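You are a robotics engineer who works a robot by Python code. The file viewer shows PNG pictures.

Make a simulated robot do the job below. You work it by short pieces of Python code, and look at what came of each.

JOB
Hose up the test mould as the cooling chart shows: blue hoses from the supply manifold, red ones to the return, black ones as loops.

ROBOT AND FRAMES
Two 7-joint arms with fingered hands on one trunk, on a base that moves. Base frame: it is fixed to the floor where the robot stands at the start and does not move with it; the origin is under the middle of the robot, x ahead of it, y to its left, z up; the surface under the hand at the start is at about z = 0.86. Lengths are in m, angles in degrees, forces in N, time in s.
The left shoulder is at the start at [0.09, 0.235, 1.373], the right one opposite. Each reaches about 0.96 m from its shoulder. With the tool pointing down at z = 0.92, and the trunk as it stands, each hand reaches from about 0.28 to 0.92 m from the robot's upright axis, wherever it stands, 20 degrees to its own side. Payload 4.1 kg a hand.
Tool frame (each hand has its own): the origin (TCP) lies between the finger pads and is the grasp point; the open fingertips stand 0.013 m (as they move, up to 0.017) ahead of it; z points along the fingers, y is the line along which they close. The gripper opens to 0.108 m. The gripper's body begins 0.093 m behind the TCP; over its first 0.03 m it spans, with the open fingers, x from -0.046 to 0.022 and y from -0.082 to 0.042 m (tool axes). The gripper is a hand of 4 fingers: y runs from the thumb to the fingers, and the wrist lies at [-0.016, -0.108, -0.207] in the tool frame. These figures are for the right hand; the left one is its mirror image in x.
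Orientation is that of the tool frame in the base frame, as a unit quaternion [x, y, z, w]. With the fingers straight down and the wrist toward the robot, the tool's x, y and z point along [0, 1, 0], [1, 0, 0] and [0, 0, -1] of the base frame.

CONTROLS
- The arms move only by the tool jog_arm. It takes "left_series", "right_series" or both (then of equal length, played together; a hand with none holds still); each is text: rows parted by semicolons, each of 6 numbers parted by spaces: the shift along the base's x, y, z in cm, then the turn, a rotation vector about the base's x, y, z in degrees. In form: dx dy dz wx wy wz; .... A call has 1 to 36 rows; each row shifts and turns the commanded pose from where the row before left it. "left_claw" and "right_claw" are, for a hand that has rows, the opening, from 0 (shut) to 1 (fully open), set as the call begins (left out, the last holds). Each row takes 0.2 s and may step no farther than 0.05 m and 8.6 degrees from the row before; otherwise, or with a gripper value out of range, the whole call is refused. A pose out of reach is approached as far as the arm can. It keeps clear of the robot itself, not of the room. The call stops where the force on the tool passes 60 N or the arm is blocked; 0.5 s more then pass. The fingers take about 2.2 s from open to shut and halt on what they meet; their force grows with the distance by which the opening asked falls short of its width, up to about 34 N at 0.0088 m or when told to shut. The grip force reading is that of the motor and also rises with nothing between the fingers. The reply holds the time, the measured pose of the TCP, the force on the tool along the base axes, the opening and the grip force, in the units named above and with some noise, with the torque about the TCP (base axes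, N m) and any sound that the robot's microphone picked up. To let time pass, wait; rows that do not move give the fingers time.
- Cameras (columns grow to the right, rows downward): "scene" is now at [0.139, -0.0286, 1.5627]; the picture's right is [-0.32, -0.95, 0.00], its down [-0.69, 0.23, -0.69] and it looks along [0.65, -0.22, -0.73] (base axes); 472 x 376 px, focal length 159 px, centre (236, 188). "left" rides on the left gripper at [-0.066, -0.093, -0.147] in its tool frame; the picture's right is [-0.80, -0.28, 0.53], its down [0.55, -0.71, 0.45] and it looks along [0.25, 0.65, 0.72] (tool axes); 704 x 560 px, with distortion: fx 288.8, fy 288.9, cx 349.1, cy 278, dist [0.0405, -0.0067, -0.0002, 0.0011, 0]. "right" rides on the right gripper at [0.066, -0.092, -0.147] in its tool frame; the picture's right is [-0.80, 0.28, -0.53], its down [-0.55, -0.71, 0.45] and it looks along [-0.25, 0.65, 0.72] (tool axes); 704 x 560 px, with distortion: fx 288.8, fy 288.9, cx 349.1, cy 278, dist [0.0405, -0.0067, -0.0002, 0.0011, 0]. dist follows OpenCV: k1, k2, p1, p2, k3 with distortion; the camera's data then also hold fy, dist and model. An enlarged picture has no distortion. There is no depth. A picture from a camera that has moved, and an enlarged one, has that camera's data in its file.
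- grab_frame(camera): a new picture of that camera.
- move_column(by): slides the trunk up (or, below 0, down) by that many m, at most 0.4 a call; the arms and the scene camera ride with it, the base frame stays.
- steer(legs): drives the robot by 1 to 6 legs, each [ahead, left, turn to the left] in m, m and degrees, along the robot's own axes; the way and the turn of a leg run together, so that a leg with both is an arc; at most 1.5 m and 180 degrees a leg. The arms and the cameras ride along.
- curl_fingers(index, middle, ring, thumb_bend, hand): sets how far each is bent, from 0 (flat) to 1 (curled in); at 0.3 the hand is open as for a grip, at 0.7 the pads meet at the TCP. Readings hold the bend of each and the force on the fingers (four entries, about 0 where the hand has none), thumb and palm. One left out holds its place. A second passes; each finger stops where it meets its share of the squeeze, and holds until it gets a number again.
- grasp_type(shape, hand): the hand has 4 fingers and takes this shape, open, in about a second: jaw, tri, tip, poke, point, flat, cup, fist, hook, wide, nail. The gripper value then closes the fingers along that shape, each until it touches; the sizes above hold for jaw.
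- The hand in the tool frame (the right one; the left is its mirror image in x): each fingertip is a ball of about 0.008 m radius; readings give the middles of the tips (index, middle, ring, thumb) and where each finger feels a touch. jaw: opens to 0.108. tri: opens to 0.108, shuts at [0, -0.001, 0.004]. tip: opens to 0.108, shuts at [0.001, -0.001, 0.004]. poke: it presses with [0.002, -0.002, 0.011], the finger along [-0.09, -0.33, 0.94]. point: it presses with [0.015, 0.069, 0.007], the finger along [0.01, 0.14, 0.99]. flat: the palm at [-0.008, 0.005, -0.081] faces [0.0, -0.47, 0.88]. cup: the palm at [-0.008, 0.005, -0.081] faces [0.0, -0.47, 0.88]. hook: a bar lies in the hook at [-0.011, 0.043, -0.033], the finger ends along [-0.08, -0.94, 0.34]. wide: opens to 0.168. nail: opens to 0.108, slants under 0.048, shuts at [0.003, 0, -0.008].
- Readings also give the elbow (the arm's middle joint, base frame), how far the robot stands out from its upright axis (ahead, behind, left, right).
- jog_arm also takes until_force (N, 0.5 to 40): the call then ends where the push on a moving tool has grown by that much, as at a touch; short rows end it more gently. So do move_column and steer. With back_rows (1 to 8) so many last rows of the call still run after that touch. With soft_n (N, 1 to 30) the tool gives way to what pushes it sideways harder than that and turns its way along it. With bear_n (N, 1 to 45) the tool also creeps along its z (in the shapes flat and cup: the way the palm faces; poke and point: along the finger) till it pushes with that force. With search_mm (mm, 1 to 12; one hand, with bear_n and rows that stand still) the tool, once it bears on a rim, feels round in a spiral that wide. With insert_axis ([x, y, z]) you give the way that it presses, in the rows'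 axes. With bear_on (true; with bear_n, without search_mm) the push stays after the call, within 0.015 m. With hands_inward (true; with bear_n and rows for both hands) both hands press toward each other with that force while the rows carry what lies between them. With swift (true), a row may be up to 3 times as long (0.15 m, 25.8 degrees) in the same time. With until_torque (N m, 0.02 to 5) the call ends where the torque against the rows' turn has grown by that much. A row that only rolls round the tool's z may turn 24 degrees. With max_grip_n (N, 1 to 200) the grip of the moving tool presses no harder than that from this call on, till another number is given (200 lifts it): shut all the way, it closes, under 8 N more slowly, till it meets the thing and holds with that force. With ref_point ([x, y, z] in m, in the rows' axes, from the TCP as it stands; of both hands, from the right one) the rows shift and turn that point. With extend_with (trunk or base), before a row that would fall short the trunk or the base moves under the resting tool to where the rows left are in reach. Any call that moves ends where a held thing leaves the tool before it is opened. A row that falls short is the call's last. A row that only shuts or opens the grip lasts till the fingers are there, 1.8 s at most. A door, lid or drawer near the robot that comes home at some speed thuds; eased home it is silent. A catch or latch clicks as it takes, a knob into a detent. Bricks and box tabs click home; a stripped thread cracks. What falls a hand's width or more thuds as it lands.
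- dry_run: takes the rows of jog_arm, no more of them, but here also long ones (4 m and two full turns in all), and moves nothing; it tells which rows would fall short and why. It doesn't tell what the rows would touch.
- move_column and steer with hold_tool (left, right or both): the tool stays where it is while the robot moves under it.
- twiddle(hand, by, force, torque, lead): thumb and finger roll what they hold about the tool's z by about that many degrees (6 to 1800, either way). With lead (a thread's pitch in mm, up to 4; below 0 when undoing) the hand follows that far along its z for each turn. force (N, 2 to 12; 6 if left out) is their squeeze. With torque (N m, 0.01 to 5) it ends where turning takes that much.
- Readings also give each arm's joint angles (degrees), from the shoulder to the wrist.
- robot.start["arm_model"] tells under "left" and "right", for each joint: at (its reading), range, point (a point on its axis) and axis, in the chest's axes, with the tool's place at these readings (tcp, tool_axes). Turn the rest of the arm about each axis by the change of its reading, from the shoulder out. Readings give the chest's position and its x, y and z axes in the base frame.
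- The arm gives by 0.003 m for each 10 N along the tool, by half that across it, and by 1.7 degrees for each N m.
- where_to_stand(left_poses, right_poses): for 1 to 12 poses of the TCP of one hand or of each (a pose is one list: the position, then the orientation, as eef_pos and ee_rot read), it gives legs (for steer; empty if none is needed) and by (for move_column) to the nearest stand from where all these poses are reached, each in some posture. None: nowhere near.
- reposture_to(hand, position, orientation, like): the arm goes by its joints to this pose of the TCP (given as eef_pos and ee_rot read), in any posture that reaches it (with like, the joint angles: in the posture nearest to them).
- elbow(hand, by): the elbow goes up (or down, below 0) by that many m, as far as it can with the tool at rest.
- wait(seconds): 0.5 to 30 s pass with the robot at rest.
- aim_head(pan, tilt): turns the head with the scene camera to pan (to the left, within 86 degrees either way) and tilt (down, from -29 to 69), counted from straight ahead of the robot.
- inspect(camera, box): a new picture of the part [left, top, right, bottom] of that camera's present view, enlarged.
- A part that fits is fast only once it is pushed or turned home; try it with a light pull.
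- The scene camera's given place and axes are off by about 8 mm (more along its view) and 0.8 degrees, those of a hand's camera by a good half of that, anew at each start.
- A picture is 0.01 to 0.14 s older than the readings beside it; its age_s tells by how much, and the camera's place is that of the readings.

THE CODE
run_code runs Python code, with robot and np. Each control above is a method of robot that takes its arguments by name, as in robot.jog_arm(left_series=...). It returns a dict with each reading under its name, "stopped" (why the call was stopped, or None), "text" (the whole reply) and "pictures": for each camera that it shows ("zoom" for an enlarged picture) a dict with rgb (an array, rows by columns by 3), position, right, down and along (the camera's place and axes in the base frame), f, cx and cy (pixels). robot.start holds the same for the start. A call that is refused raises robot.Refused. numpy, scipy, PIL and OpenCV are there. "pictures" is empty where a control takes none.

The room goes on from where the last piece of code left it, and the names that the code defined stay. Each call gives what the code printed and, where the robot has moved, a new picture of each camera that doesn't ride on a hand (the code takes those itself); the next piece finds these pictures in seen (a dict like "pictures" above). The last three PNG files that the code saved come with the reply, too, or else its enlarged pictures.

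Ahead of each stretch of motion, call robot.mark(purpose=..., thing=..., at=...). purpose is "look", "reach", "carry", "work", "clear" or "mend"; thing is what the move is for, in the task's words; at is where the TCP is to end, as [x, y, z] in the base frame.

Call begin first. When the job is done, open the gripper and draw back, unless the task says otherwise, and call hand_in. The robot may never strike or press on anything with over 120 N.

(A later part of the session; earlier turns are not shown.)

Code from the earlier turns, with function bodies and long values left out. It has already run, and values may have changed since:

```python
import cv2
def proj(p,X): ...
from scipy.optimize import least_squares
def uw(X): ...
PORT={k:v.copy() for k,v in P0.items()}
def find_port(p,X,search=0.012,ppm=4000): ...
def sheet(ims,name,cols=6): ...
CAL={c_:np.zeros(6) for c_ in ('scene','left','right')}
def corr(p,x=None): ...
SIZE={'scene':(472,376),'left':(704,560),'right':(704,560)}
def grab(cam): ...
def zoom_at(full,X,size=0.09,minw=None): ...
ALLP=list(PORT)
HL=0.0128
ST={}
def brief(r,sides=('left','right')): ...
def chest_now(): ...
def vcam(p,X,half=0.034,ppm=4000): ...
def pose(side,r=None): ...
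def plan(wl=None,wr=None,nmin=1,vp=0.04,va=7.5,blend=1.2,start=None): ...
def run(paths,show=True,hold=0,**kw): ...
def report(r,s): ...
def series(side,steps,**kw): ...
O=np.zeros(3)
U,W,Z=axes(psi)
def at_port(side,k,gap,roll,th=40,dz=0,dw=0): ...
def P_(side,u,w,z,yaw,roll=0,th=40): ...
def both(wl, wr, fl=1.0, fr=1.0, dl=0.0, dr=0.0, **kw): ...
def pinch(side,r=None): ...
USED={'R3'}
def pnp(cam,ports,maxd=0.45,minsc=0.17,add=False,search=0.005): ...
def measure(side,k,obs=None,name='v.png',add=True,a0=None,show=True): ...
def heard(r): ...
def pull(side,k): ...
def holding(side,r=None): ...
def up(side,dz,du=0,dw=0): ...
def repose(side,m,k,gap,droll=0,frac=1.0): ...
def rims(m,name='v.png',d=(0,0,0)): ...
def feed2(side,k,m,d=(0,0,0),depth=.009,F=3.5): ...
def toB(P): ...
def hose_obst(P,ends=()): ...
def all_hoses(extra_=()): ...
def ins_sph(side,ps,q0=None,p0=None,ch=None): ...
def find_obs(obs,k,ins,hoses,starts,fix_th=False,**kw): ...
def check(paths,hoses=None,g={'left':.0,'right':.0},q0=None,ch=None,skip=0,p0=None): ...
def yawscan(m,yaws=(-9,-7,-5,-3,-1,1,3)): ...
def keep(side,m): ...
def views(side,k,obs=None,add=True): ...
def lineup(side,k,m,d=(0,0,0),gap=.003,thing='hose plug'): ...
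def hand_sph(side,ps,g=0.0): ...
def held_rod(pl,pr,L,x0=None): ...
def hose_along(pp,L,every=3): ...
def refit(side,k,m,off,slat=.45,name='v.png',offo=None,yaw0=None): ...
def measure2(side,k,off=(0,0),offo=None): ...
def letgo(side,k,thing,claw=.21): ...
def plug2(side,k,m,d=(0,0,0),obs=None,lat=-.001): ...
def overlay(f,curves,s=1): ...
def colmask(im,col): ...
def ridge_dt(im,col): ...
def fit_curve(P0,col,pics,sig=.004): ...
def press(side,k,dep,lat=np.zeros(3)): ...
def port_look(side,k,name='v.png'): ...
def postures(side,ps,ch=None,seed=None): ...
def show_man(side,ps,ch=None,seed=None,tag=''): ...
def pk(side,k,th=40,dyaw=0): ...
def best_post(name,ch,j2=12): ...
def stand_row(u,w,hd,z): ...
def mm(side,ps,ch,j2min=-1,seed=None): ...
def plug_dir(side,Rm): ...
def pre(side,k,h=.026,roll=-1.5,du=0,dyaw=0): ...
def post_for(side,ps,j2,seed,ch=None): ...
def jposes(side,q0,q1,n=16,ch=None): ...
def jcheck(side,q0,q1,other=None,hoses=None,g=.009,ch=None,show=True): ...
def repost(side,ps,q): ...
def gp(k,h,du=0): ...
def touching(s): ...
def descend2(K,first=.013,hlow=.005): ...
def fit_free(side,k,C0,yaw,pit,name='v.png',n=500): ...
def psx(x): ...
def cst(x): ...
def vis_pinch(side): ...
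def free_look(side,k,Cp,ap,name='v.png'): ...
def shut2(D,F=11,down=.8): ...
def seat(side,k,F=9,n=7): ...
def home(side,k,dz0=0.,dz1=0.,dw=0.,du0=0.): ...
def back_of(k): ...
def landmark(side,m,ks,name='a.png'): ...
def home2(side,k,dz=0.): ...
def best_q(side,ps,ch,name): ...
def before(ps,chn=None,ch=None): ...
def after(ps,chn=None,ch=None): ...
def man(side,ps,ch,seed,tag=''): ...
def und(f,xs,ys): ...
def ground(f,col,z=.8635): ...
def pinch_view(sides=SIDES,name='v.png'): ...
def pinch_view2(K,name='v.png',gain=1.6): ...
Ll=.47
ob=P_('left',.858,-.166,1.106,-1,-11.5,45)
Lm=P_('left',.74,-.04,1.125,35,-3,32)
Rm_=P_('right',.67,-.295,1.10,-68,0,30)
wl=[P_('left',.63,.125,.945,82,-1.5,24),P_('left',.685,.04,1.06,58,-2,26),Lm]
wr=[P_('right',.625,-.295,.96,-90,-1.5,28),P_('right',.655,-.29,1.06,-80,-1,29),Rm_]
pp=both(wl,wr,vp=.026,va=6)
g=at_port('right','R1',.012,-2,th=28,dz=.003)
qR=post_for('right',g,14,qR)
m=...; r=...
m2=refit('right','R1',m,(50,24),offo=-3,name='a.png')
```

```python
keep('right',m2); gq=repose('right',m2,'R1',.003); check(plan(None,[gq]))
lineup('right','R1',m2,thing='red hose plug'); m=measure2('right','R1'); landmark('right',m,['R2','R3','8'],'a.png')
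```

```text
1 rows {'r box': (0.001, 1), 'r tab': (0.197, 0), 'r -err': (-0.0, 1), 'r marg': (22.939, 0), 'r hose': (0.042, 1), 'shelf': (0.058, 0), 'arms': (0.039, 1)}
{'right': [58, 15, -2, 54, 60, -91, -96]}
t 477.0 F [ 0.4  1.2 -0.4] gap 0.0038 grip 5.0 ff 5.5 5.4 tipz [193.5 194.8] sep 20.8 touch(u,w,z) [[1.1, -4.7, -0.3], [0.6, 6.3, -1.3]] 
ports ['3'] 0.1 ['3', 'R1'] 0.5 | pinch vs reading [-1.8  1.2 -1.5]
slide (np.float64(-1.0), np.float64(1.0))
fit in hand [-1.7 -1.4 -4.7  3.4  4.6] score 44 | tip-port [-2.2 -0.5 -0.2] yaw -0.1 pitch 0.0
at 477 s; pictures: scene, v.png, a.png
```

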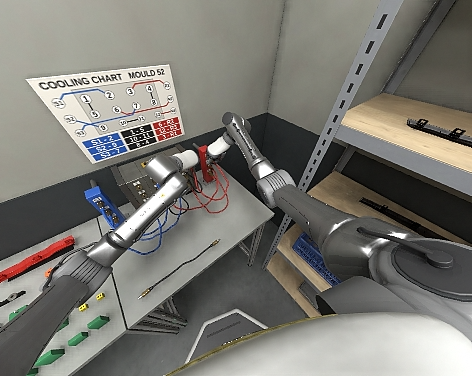

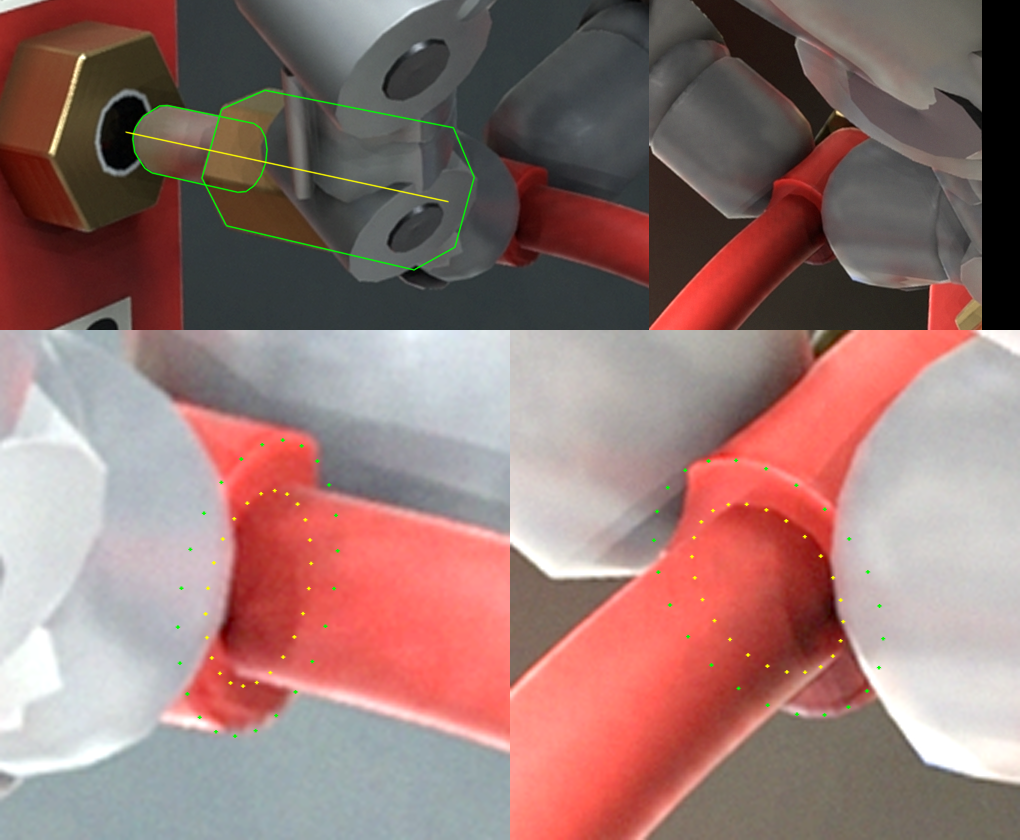

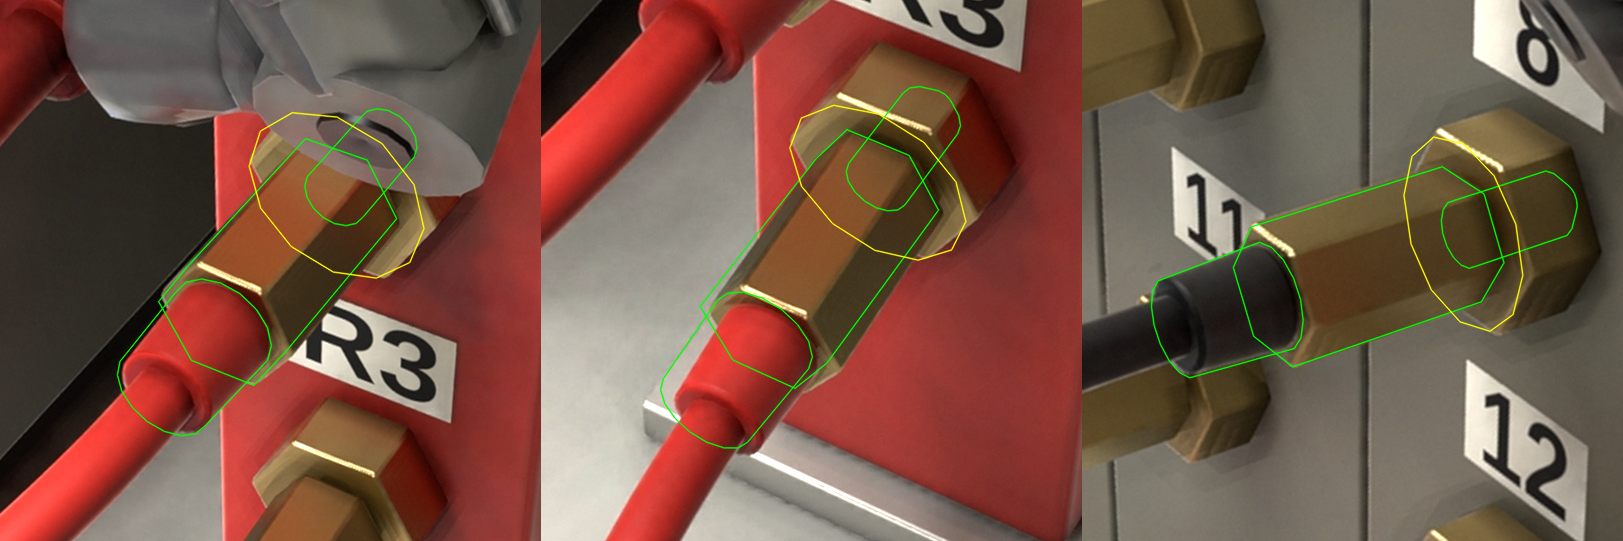

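```python
r,dep=feed2('right','R1',m,(-.6,.8,.2))
if dep>.004: seat('right','R1')
port_look('right','R1')
```

```text
t 479.1 F [ 2.2  0.  -0.3] gap 0.0033 grip 7.9 ff 6.2 6.6 tipz [190.5 191.3] sep 20.7 touch(u,w,z) [[0.8, -4.3, -1.4], [2.7, 5.8, -1.8]] stopped in row 7 (right hand): the force on the tool changed by as much as was asked; the commanded pose now lies on the row's line, as far along as the tool got
depth mm 5.2 []
t 481.1 F [-2.9  0.3 -2. ] gap 0.0037 grip 11.3 ff 11.0 11.0 tipz [193.2 194.3] sep 20.0 touch(u,w,z) [[2.5, -4.7, -0.8], [5.0, 5.0, -2.8]] stopped in row 7 (right hand): the force on the tool changed by as much as was asked; the commanded pose now lies on the row's line, as far along as the tool got
[] pinch-port [-35.3  -4.    5.1]
at 481 s; pictures: scene, v.png
```

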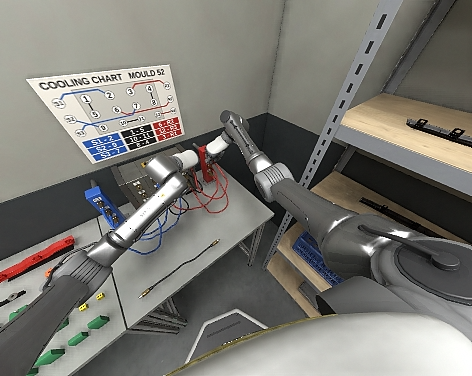

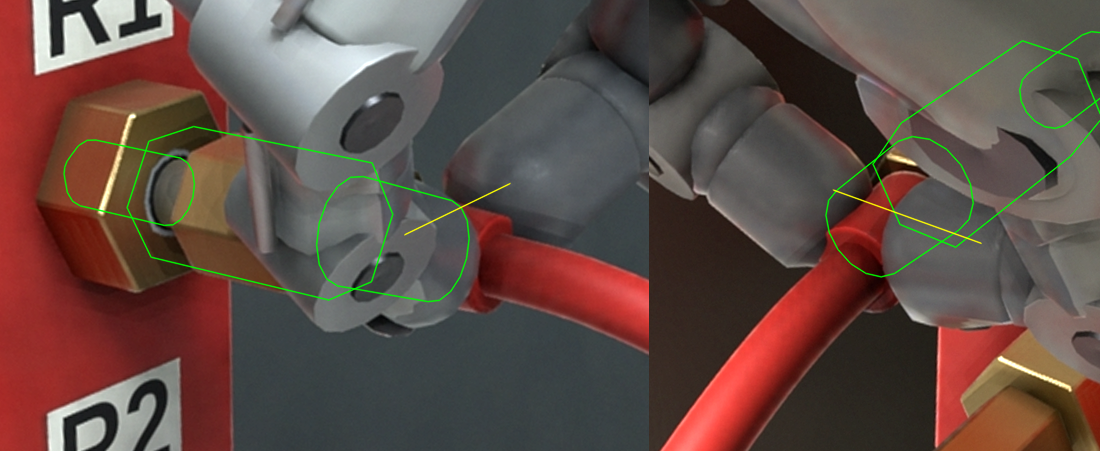

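```python
brief(ST,['right']); print(uw(chest_now()[0]))
m=views('right','R1',add=False); m=refit('right','R1',m,(0,0),name='v.png'); yawscan(m,(-4,-2,0,2,4,6,8)); landmark('right',m,['R2','R3','8'],'a.png')
```

```text
t 481.1 stopped stopped in row 7 (right hand): the force on the tool changed by as much as was asked; the commanded pose now lies on the row's line, as far along as the tool got ["right joints allow a turn about the tool's z of: [90.0, -10.0]", "stopped in row 7 (right hand): the force on the tool changed by as much as was asked; the commanded pose now lies on the row's line, as far along as the tool got"]
  right uwz [ 0.8815 -0.3036  1.0475] F [-2.9  0.3 -2. ] gap 0.0037 grip 11.3 q [ 60  15  -2  50  60 -89 -98] elb [ 0.482 -0.29   1.213]
[0.1698 0.1084 1.3617]
ports ['3'] 0.1 ['3', 'R1'] 0.6 | pinch vs reading [-1.5  3.1 -1.9]
slide (np.float64(-0.5), np.float64(1.0))
fit in hand [-0.7 -0.7 -4.9 -1.3  3.8] score 24 | tip-port [12.2 -5.5 -2.4] yaw -4.7 pitch -0.9
[(-4, np.float64(24.8)), (-2, np.float64(25.7)), (0, np.float64(26.2)), (2, np.float64(25.2)), (4, np.float64(24.0)), (6, np.float64(24.6)), (8, np.float64(23.5))]
at 481 s; pictures: v.png, a.png
```

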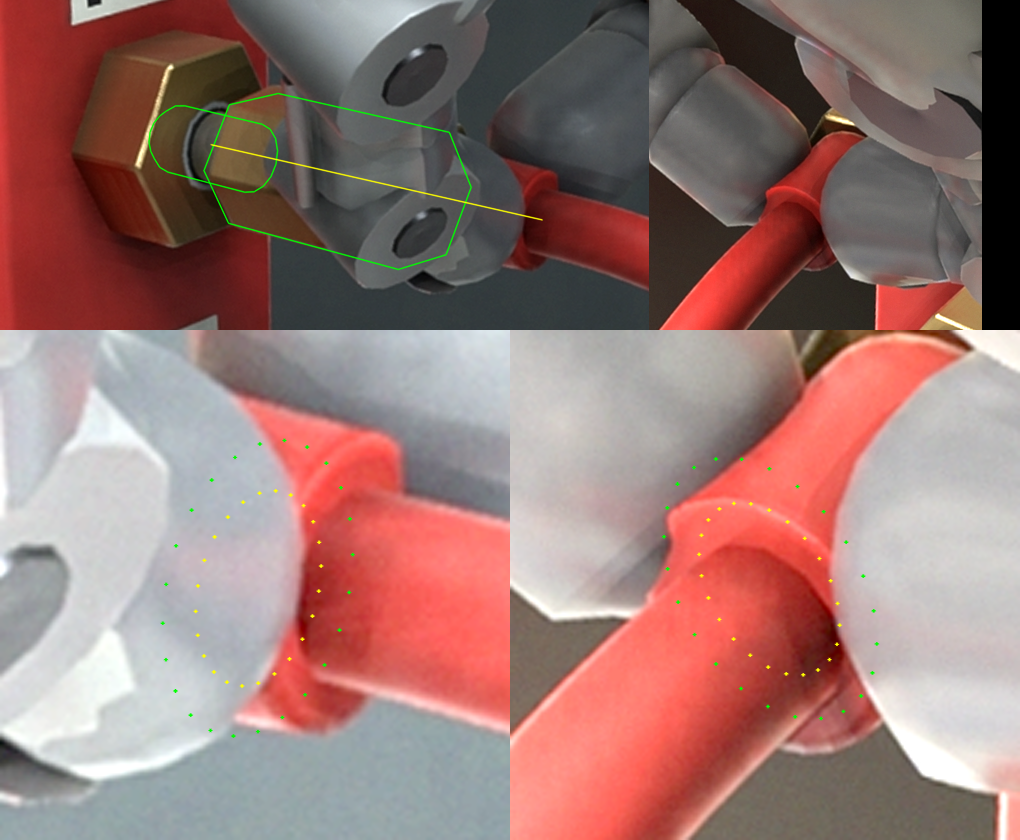

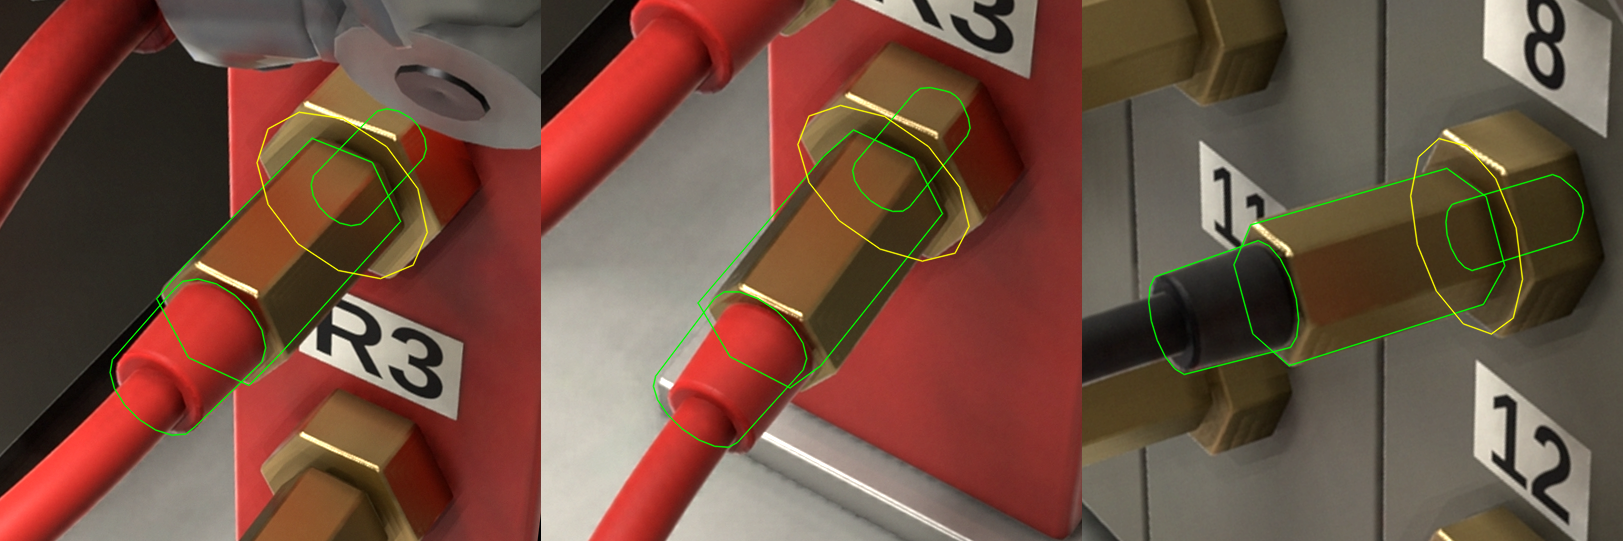

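```python
def rim_tri(m,oo,on,shift=(0,0,0)):
    Xr=m['C']-m['a']*(HL+.012); rs=[]
    for v,o,sh in ((m['v'],oo,np.zeros(3)),(m['v2'],on,(U*shift[0]+W*shift[1]+Z*shift[2])/1000)):
        p=proj(v,Xr)+np.array(o)/3.; d=v['along']+v['right']*(p[0]-v['cx'])/v['f']+v['down']*(p[1]-v['cy'])/v['f']; rs.append((v['position']+sh,d/np.linalg.norm(d)))
    A=sum(np.eye(3)-np.outer(d,d) for _,d in rs); X=np.linalg.solve(A,sum((np.eye(3)-np.outer(d,d))@c for c,d in rs)); return X,[np.linalg.norm(np.cross(X-c,d))*1000 for c,d in rs]
X,e=rim_tri(m,(62,-5),(6,38),(0,.9,0)); print('rim-port',np.round(uw(X-PORT['R1'])*1000,1),e,'pinch visual',np.round(uw(m['Pn']-PORT['R1'])*1000,1))
```

```text
rim-port [-42.2  -2.2  -1.2] [np.float64(0.0766877992386775), np.float64(0.07668779923895427)] pinch visual [-36.8  -0.9   3.3]
at 481 s; pictures: none, as the robot has not moved
```

```python
def home3(side,k,togo,dz=0.,dw=0.):
    tot=togo+.0075+np.array(ST.get(side+'_mean force',ST[side+'_force']))@U*.0004; n=int(np.ceil(tot/.002)); lat=Z*dz+W*dw
    r=series(side,[U*tot/n*.5+lat*.6,U*tot/n+lat*.4]+[U*tot/n]*(n-2)+[U*tot/n*.5,O],until_force=26,max_grip_n=22,**{side+'_claw':0}); report(r,side); print('tot %.1f'%(tot*1000),heard(r),'pinch-port',np.round(uw(pinch(side)-PORT[k])*1000,1))
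    ok=any('snap' in l for l in heard(r))
    if ok: pull(side,k)
    port_look(side,k); return ok
robot.mark(purpose='work',thing='red hose plug home in port R1',at=[float(x) for x in pose('right')[0]+U*.005])
ok=home3('right','R1',.0046,dz=.001,dw=.0019); print(ok)
```

```text
t 483.2 F [-20.7   0.8  -1.7] gap 0.0031 grip 21.7 ff 23.9 30.1 tipz [192.3 193.6] sep 20.8 touch(u,w,z) [[3.8, -5.1, -3.7], [5.9, 4.5, -4.1]] 
tot 11.0 ['heard: snap'] pinch-port [-30.   -2.6   4.4]
t 484.9 F [ 9.5 -1.4 -1. ] gap 0.0 grip 22.2 ff 18.3 20.4 tipz [192.8 194.5] sep 19.5 touch(u,w,z) [[2.7, -3.6, -2.7], [4.4, 5.9, -4.1]] 
[] moved back 2.0 pinch-port [-32.1   0.5   5.7]
True
at 485 s; pictures: scene, v.png
```

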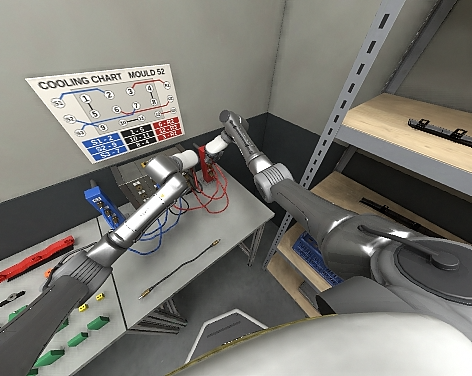

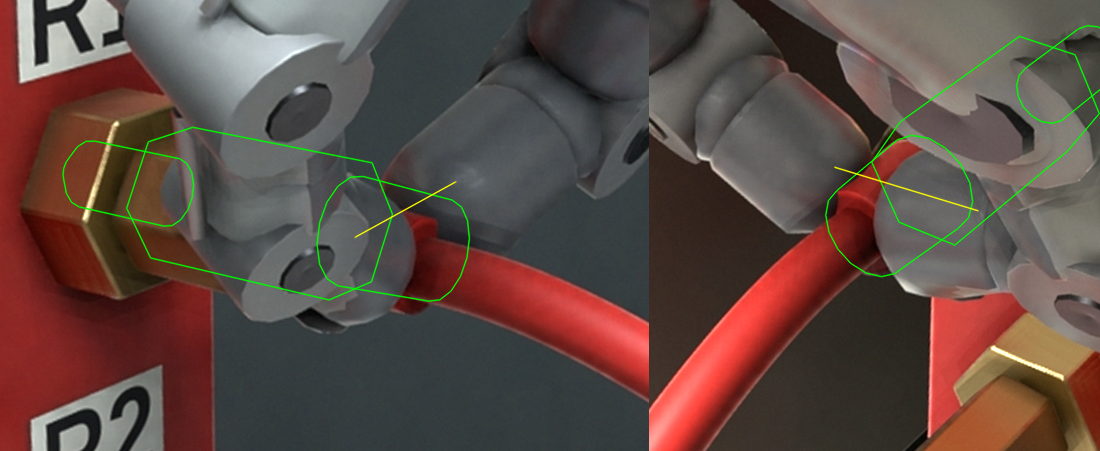

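```python
letgo('right','R1','red hose',claw=.18); report(ST,'left')
g=at_port('left','3',.010,0,th=24,dz=.003); ins=ins_sph('left',g)
P=held_rod(g,'R1',Ll); print(np.round(P[::2],3))
hs=all_hoses([hose_obst(P,('R1',))])
ob=find_obs('right','3',ins,hs,[(.86,-.22,1.09,0,-10,44),(.85,-.21,1.11,5,-20,40)],elev=15,bear=53,nxt=P_('right',.8,-.15,1.1,-20,0,30))
```

```text
t 486.6 F [ 0.5 -0.  -0.1] gap 0.0215 grip 0.0 ff 0.0 0.0 tipz [195.3 195.5] sep 36.8 touch(u,w,z) [None, None] 
t 486.6 F [-0.2 -0.  -0.4] gap 0.0029 grip 5.0 ff 6.0 6.1 tipz [245.2 243.2] sep 22.9 touch(u,w,z) [[2.1, 4.9, -0.8], [2.7, -7.8, -1.9]] 
[[ 0.85  -0.085  1.053]
 [ 0.804 -0.087  1.045]
 [ 0.762 -0.097  1.026]
 [ 0.728 -0.12   1.004]
 [ 0.706 -0.156  0.985]
 [ 0.702 -0.202  0.978]
 [ 0.718 -0.245  0.985]
 [ 0.748 -0.276  1.002]
 [ 0.786 -0.293  1.024]
 [ 0.829 -0.299  1.042]
 [ 0.875 -0.3    1.05 ]]
[ 0.874 -0.228  1.097 -4.425 -3.954 42.902]
cost 2.8 px 22 bear 52 elev 18 D 0.31 | box 0.029 hose 0.041 other 0.041 shelf 0.100 los 0.019 0.013 | err 0.000 marg 31 steps 5.3 q [ 46   8  -1  81  54 -82 -94]
[ 0.874 -0.223  1.091 -4.586 -9.605 38.25 ]
cost 2.5 px 22 bear 53 elev 17 D 0.30 | box 0.028 hose 0.038 other 0.037 shelf 0.100 los 0.018 0.014 | err 0.000 marg 31 steps 4.9 q [ 48   8   1  76  58 -83 -92]
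at 487 s; pictures: scene
```

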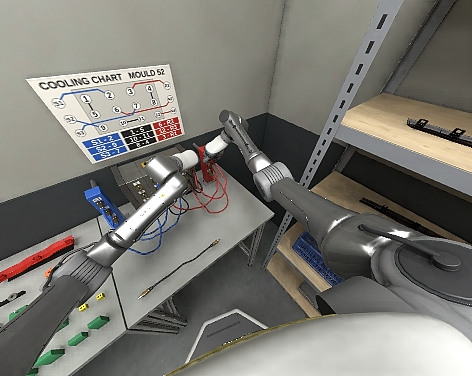

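```python
ob=P_('right',.872,-.226,1.094,-4,-9,40)
wl=[P_('left',.848,-.105,1.095,0,-4,33),g]; wr=[up('right',.038,du=-.008),ob]
pp=both(wl,wr,vp=.018,va=5,dr=.2,fr=.8); Q=check(pp,hoses=all_hoses([hose_obst(P[-5:],('R1',))]),g={'left':0,'right':.008},skip=4)
robot.mark(purpose='carry',thing='red hose (3-R1) to port 3',at=[float(x) for x in g[0]])
```

```text
9 rows {'l box': (0.01, 9), 'l tab': (0.196, 9), 'l -err': (-0.0, 9), 'l marg': (40.65, 0), 'r box': (0.005, 0), 'r tab': (0.2, 0), 'r -err': (-0.0, 9), 'r marg': (23.074, 3), 'shelf': (0.063, 3), 'arms': (0.036, 0), 'l hose': (0.015, 9), 'r hose': (0.026, 4)}
{'left': [46, 27, -42, 98, 40, -67, -19], 'right': [47, 8, 2, 78, 58, -83, -93]}
at 487 s; pictures: none, as the robot has not moved
```

```python
r=run(pp,hold=2); report(r,'left')
if holding('left'): m=measure('left','3',show=False); rims(m)
```

```text
t 489.5 stopped None ["left joints allow a turn about the tool's z of: [180.0, -110.0]", "right joints allow a turn about the tool's z of: [60.0, -240.0]"]
  left uwz [ 0.8581 -0.0858  1.0467] F [0.8 0.2 0. ] gap 0.0031 grip 5.0 q [ 45  27 -42  99  40 -67 -18] elb [0.638 0.318 1.141]
  right uwz [ 0.8773 -0.2241  1.0883] F [0.3 0.3 0.1] gap 0.0214 grip 0.1 q [ 46  12  -4  80  63 -80 -90] elb [ 0.426 -0.277  1.124]
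t 489.5 F [ 0.1  0.3 -0.4] gap 0.0031 grip 5.0 ff 5.7 5.7 tipz [191.5 193.8] sep 22.9 touch(u,w,z) [[0.9, 5.6, 0.2], [2.0, -5.9, -3.2]] 
ports [] 0 ['3'] 0.1 | in hand [-3.4 -1.4 -4.9  1.3  4.1] score 35 | tip-port [-12.1  -0.6   2.5] yaw -1.2 pitch 4.1 | pinch vs reading [-0.  -1.1 -0.2]
at 490 s; pictures: scene, v.png
```

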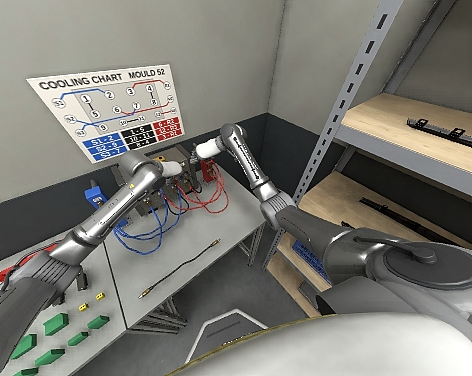

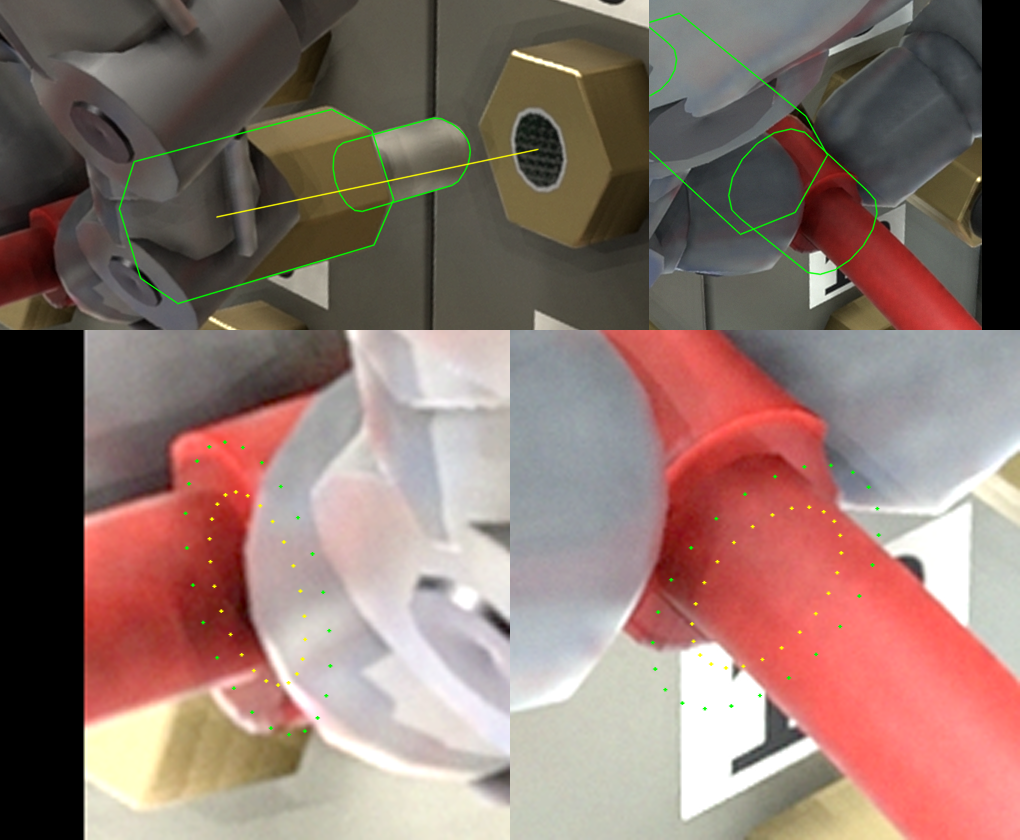

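```python
m2=refit('left','3',m,(-35,-58),offo=-20,name='a.png'); yawscan(m2,(-8,-6,-4,-2,0,2,4)); landmark('left',m2,['7','11','6','2','8','12'],'v.png')
```

```text
fit in hand [-3.2 -2.7 -3.7  3.1  2.4] score 33 | tip-port [-11.9  -0.9   2.3] yaw -3.0 pitch 2.5
[(-8, np.float64(37.6)), (-6, np.float64(38.2)), (-4, np.float64(40.0)), (-2, np.float64(41.2)), (0, np.float64(39.9)), (2, np.float64(36.7)), (4, np.float64(35.3))]
at 490 s; pictures: a.png, v.png
```

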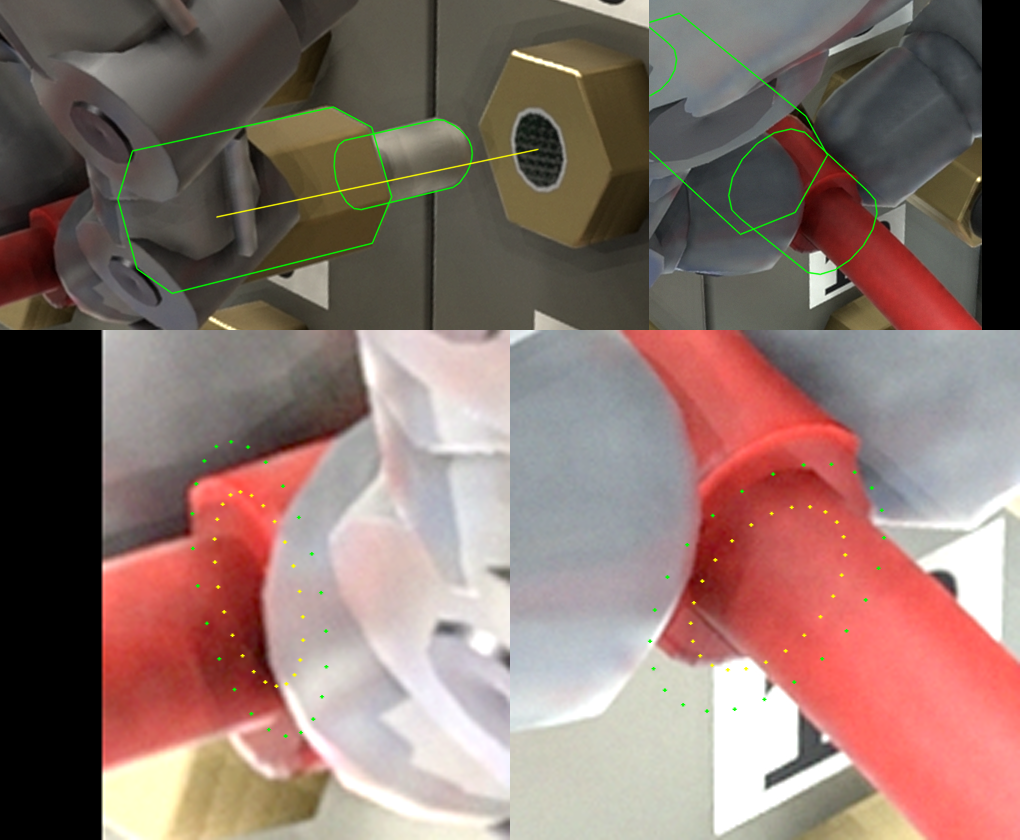

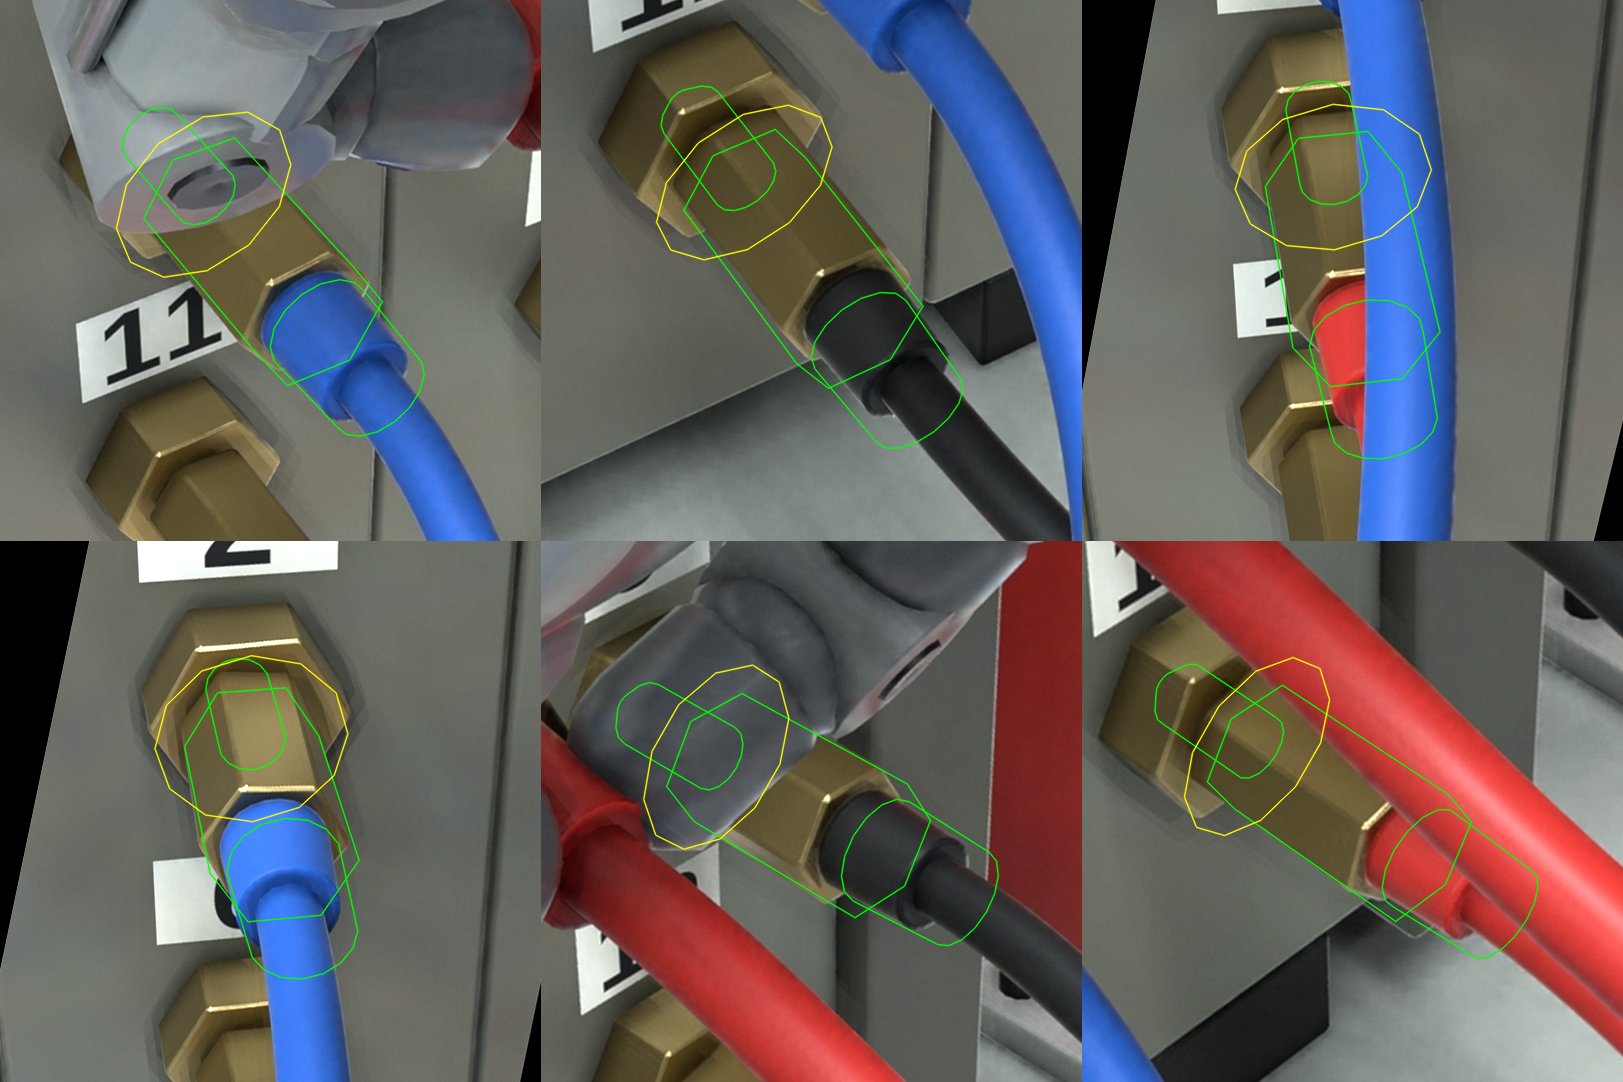

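```python
def port_edges(X,c,RP,LP,used):
    t=np.radians(np.arange(7)*60); F=X+RP*(np.cos(t)[:,None]*W+np.sin(t)[:,None]*Z); B=F+U*LP; segs=[]
    tm=np.radians(np.arange(6)*60+30); vis=[((np.cos(a)*W+np.sin(a)*Z)@(c-(F[i]+F[i+1])/2))>0 for i,a in enumerate(tm)]
    for i in range(6):
        segs.append((F[i],F[i+1]))
        if vis[i]: segs.append((B[i],B[i+1]))
        if vis[i] or vis[i-1]: segs.append((F[i],B[i]))
    P=[];T=[]
    for a,b in segs:
        for s in np.linspace(.1,.9,9): P.append(a+(b-a)*s); T.append(b-a)
    P=np.array(P); T=np.array(T)
    if used:   # drop what the plug hides
        d=c-P; d/=np.linalg.norm(d,axis=1)[:,None]; hid=np.zeros(len(P),bool)
        for s in np.linspace(.001,.05,40):
            Qp=P+d*s-X; l=-Qp@U; hid|=(l>0)&(l<.038)&(np.linalg.norm(Qp+l[:,None]*U,axis=1)<.0088)
        P,T=P[~hid],T[~hid]
    return P,T
def find_seated(z_,k,RP=None,LP=None,search=.005,used=True,ppm=6000):
    RP=RP or RPL[0]; LP=LP or RPL[1]
    X=PORT[k]; v=vcam(z_,X,.026,ppm); im=cv2.GaussianBlur(np.log(v['rgb'].astype(np.float32)+12),(0,0),1.1)
    gx=cv2.Sobel(im,cv2.CV_32F,1,0)/8; gy=cv2.Sobel(im,cv2.CV_32F,0,1)/8
    P,T=port_edges(X,v['position'],RP,LP,used); q=proj(v,P); t=proj(v,P+T*.01)-q; t/=np.linalg.norm(t,axis=1)[:,None]; n=np.stack([-t[:,1],t[:,0]],1)
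    R=int(search*ppm); S=np.zeros((2*R+1,2*R+1),np.float32)
    for p,n_,t_ in zip(q,n,t):
        a=cv2.getRectSubPix(gx,(2*R+1,2*R+1),(float(p[0]),float(p[1]))) if False else np.dstack([cv2.getRectSubPix(np.ascontiguousarray(gx[...,c]),(2*R+1,2*R+1),(float(p[0]),float(p[1]))) for c in range(3)])
        b=np.dstack([cv2.getRectSubPix(np.ascontiguousarray(gy[...,c]),(2*R+1,2*R+1),(float(p[0]),float(p[1]))) for c in range(3)])
        gn=np.linalg.norm(a*n_[0]+b*n_[1],axis=2); gt=np.linalg.norm(a*t_[0]+b*t_[1],axis=2); S+=np.tanh(np.maximum(gn-gt,0)/.08)
    S=cv2.GaussianBlur(S/len(q),(0,0),1.0); j,i=np.unravel_index(S.argmax(),S.shape); d=np.array([i-R,j-R],float)
    if 0<i<2*R and 0<j<2*R: d+=[.5*(S[j,i-1]-S[j,i+1])/(S[j,i-1]-2*S[j,i]+S[j,i+1]),.5*(S[j-1,i]-S[j+1,i])/(S[j-1,i]-2*S[j,i]+S[j+1,i])]
    vis=np.clip(v['rgb']*1.5,0,255).astype(np.uint8)
    for p in q+d: cv2.circle(vis,(int(p[0]*16),int(p[1]*16)),12,(0,255,0),-1,cv2.LINE_AA,4)
    return X+(v['right']*d[0]+v['down']*d[1])/ppm,float(S.max()),vis,d/ppm*1000
RPL=[.0118,.010]; fb,xb,pb,eb=pnp('right',ALLP); z_=corr(zoom_at(fb,PORT['3'],size=.06),xb)
best=max(((find_seated(z_,'3',rp,lp,search=.0012,used=False)[1],rp,lp) for rp in (.011,.0114,.0118,.0122) for lp in (.007,.008,.009,.010,.011,.012))); print(best); RPL=list(best[1:])
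X,sc,vis,d=find_seated(z_,'3',used=False); print(sc,d); ims=[vis]
fo=grab('left')
for k in ('7','11','6','2','10','8','12','4'):
    z_=zoom_at(fo,PORT[k],size=.07)
    if z_ is None: continue
    X,sc,vis,d=find_seated(corr(z_,CAL['left']),k); print(k,round(sc,2),np.round(d,2)); ims.append(vis)
sheet(ims,'v.png',5)
```

```text
(0.6891202330589294, 0.0122, 0.01)
0.6890986561775208 [0.6466 0.0593]
7 0.23 [-1.54 -2.33]
11 0.7 [-1.54 -2.97]
6 0.45 [-0.14 -2.98]
2 0.68 [-0.37 -2.04]
10 0.42 [-0.04 -3.39]
8 0.41 [-3.17 -5.  ]
12 0.58 [-2.68 -2.3 ]
4 0.02 [1.85 3.54]
at 490 s; pictures: v.png
```

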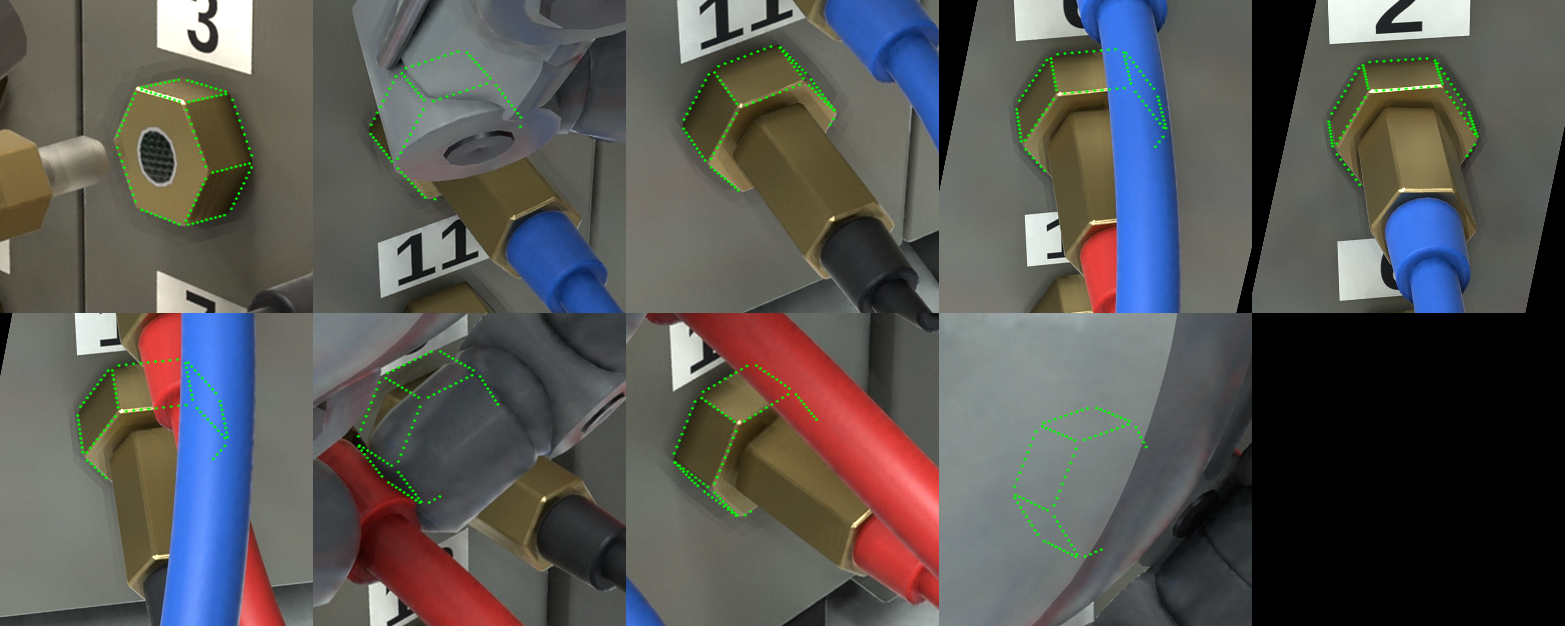

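```python
_pe=port_edges
def port_edges(X,c,RP,LP,used): return _pe(X+U*.0008,c,RP,LP,used)
def pnp(cam,ports,maxd=0.45,minsc=0.17,add=False,search=0.005):
    full=grab(cam); obs=[]
    for k in ports:
        d=PORT[k]-full['position']; D=np.linalg.norm(d)
        if D>(.33 if k in USED else maxd) or d@U/D<0.33 or d@full['along']<.03: continue
        c_=proj(full,PORT[k]); mg=0.014*full['f']/D
        if not(mg<c_[0]<SIZE[cam][0]-mg and mg<c_[1]<SIZE[cam][1]-mg): continue
        z_=zoom_at(full,PORT[k],size=.07 if k in USED else .06)
        if z_ is None: continue
        if k in USED:
            X,sc,_,dd=find_seated(z_,k,search=.006)
            if sc>.46 and np.abs(dd).max()<5.7: obs.append((k,X,D,.0003))
        else:
            X,sc,_=find_port(z_,PORT[k],search/(d@U/D)**.5)
            if sc>minsc: obs.append((k,X,D,.0002))
    x0=CAL[cam].copy()
    def res(dx):
        q=corr(full,x0+dx); r=[]
        for k,X,D,sg in obs:
            a_=X-full['position']; a_=np.array([a_@full['right'],a_@full['down'],a_@full['along']]); a_/=np.linalg.norm(a_)
            b_=PORT[k]-q['position']; b_=np.array([b_@q['right'],b_@q['down'],b_@q['along']]); b_/=np.linalg.norm(b_)
            r+=list((a_-b_)*D/sg)
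        r=np.array(r); r=np.sign(r)*np.sqrt(2*np.log1p(r*r/4)*2) if len(r) else r
        return np.r_[r,dx[:3]/0.004,dx[3:]/0.0012]
    s=least_squares(res,np.zeros(6),x_scale=1e-3)
    return full,x0+s.x,[o[0] for o in obs],float(np.abs(s.fun[:-6]).max()) if obs else 0
m=measure('left','3',show=False); rims(m); landmark('left',m,['7','11','2'],'a.png')
```

```text
ports ['2', '11', '12'] 0.7 ['3', '4', '8', '12', 'R3', 'R1', 'R2'] 0.8 | in hand [-1.4 -1.3 -4.2  1.5  4.5] score 39 | tip-port [-12.3  -1.    2.9] yaw -1.5 pitch 4.3 | pinch vs reading [-2.2 -1.  -0.8]
at 490 s; pictures: v.png, a.png
```

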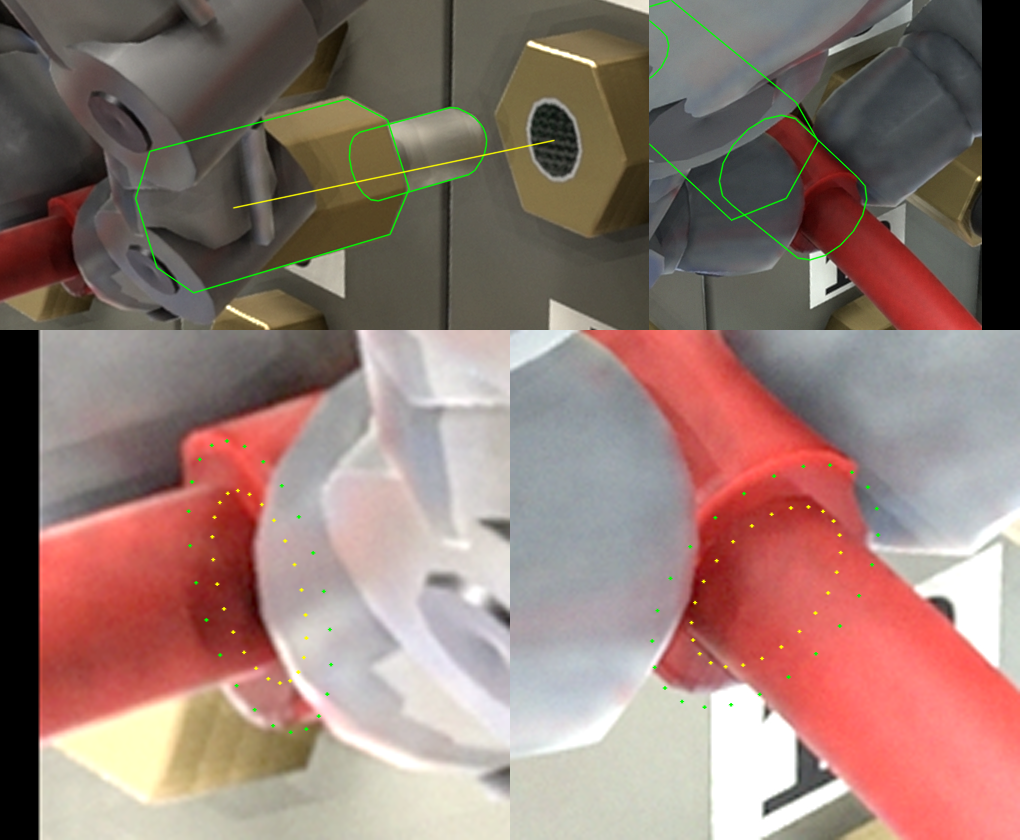

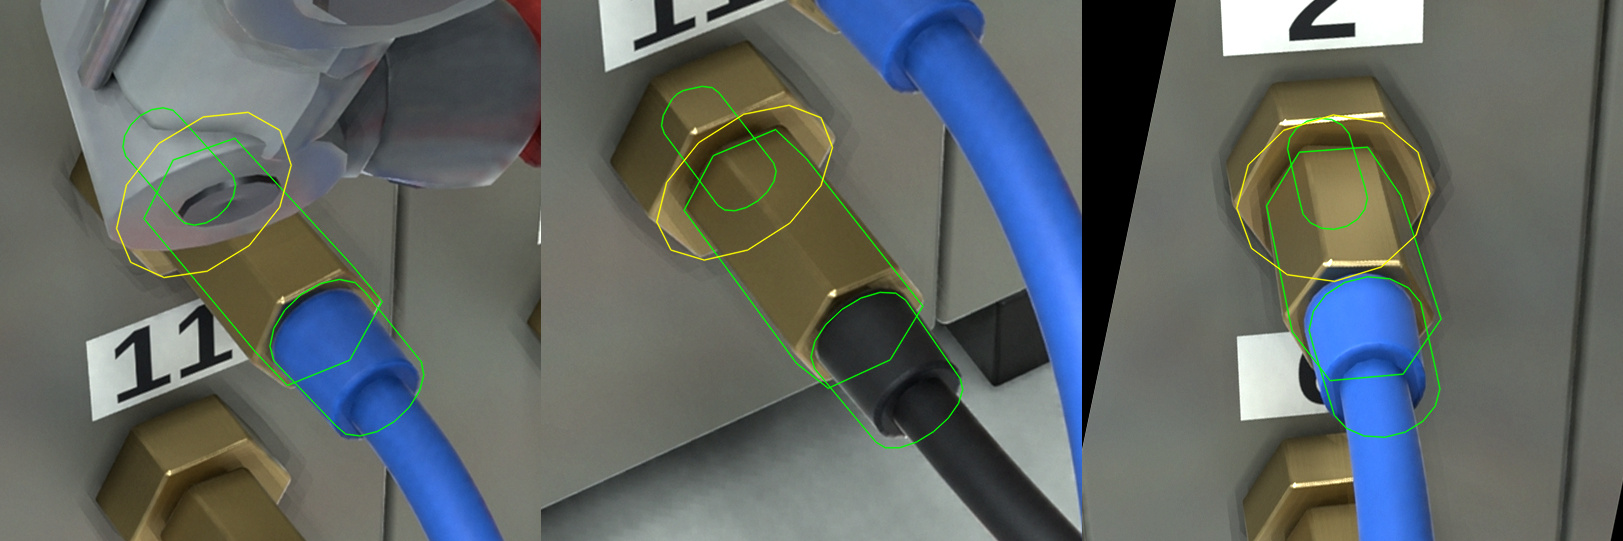

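```python
m2=refit('left','3',m,(-5,-15),offo=-12); yawscan(m2,(-8,-6,-4,-2,0,2,4)); keep('left',m2)
gq=repose('left',m2,'3',.003); check(plan([gq],None))
lineup('left','3',m2,thing='red hose plug'); m=measure2('left','3')
```

```text
fit in hand [-1.6 -1.6 -4.   2.6  4.5] score 41 | tip-port [-12.6  -1.7   3. ] yaw -2.6 pitch 4.3
[(-8, np.float64(38.4)), (-6, np.float64(38.6)), (-4, np.float64(40.2)), (-2, np.float64(41.6)), (0, np.float64(40.8)), (2, np.float64(37.9)), (4, np.float64(36.3))]
1 rows {'l box': (-0.001, 1), 'l tab': (0.198, 0), 'l -err': (-0.0, 1), 'l marg': (45.845, 0), 'l hose': (0.016, 0), 'arms': (0.039, 1)}
{'left': [47, 26, -41, 95, 44, -68, -17]}
t 490.3 F [-0.6  0.3 -0.1] gap 0.0031 grip 5.2 ff 5.7 5.7 tipz [191.4 193.8] sep 22.9 touch(u,w,z) [[2.3, 5.8, 0.4], [1.0, -6.2, -3.5]] 
ports ['2', '6', '11', '12'] 0.7 ['3', '4', '8', '12', 'R3', 'R1', 'R2'] 0.8 | pinch vs reading [-1.8 -1.9 -0.9]
slide (np.float64(0.5), np.float64(0.5))
fit in hand [-1.  -1.1 -4.8  2.6  5.2] score 36 | tip-port [-2.7 -0.7 -1.1] yaw -0.0 pitch 0.8
at 490 s; pictures: scene, v.png
```

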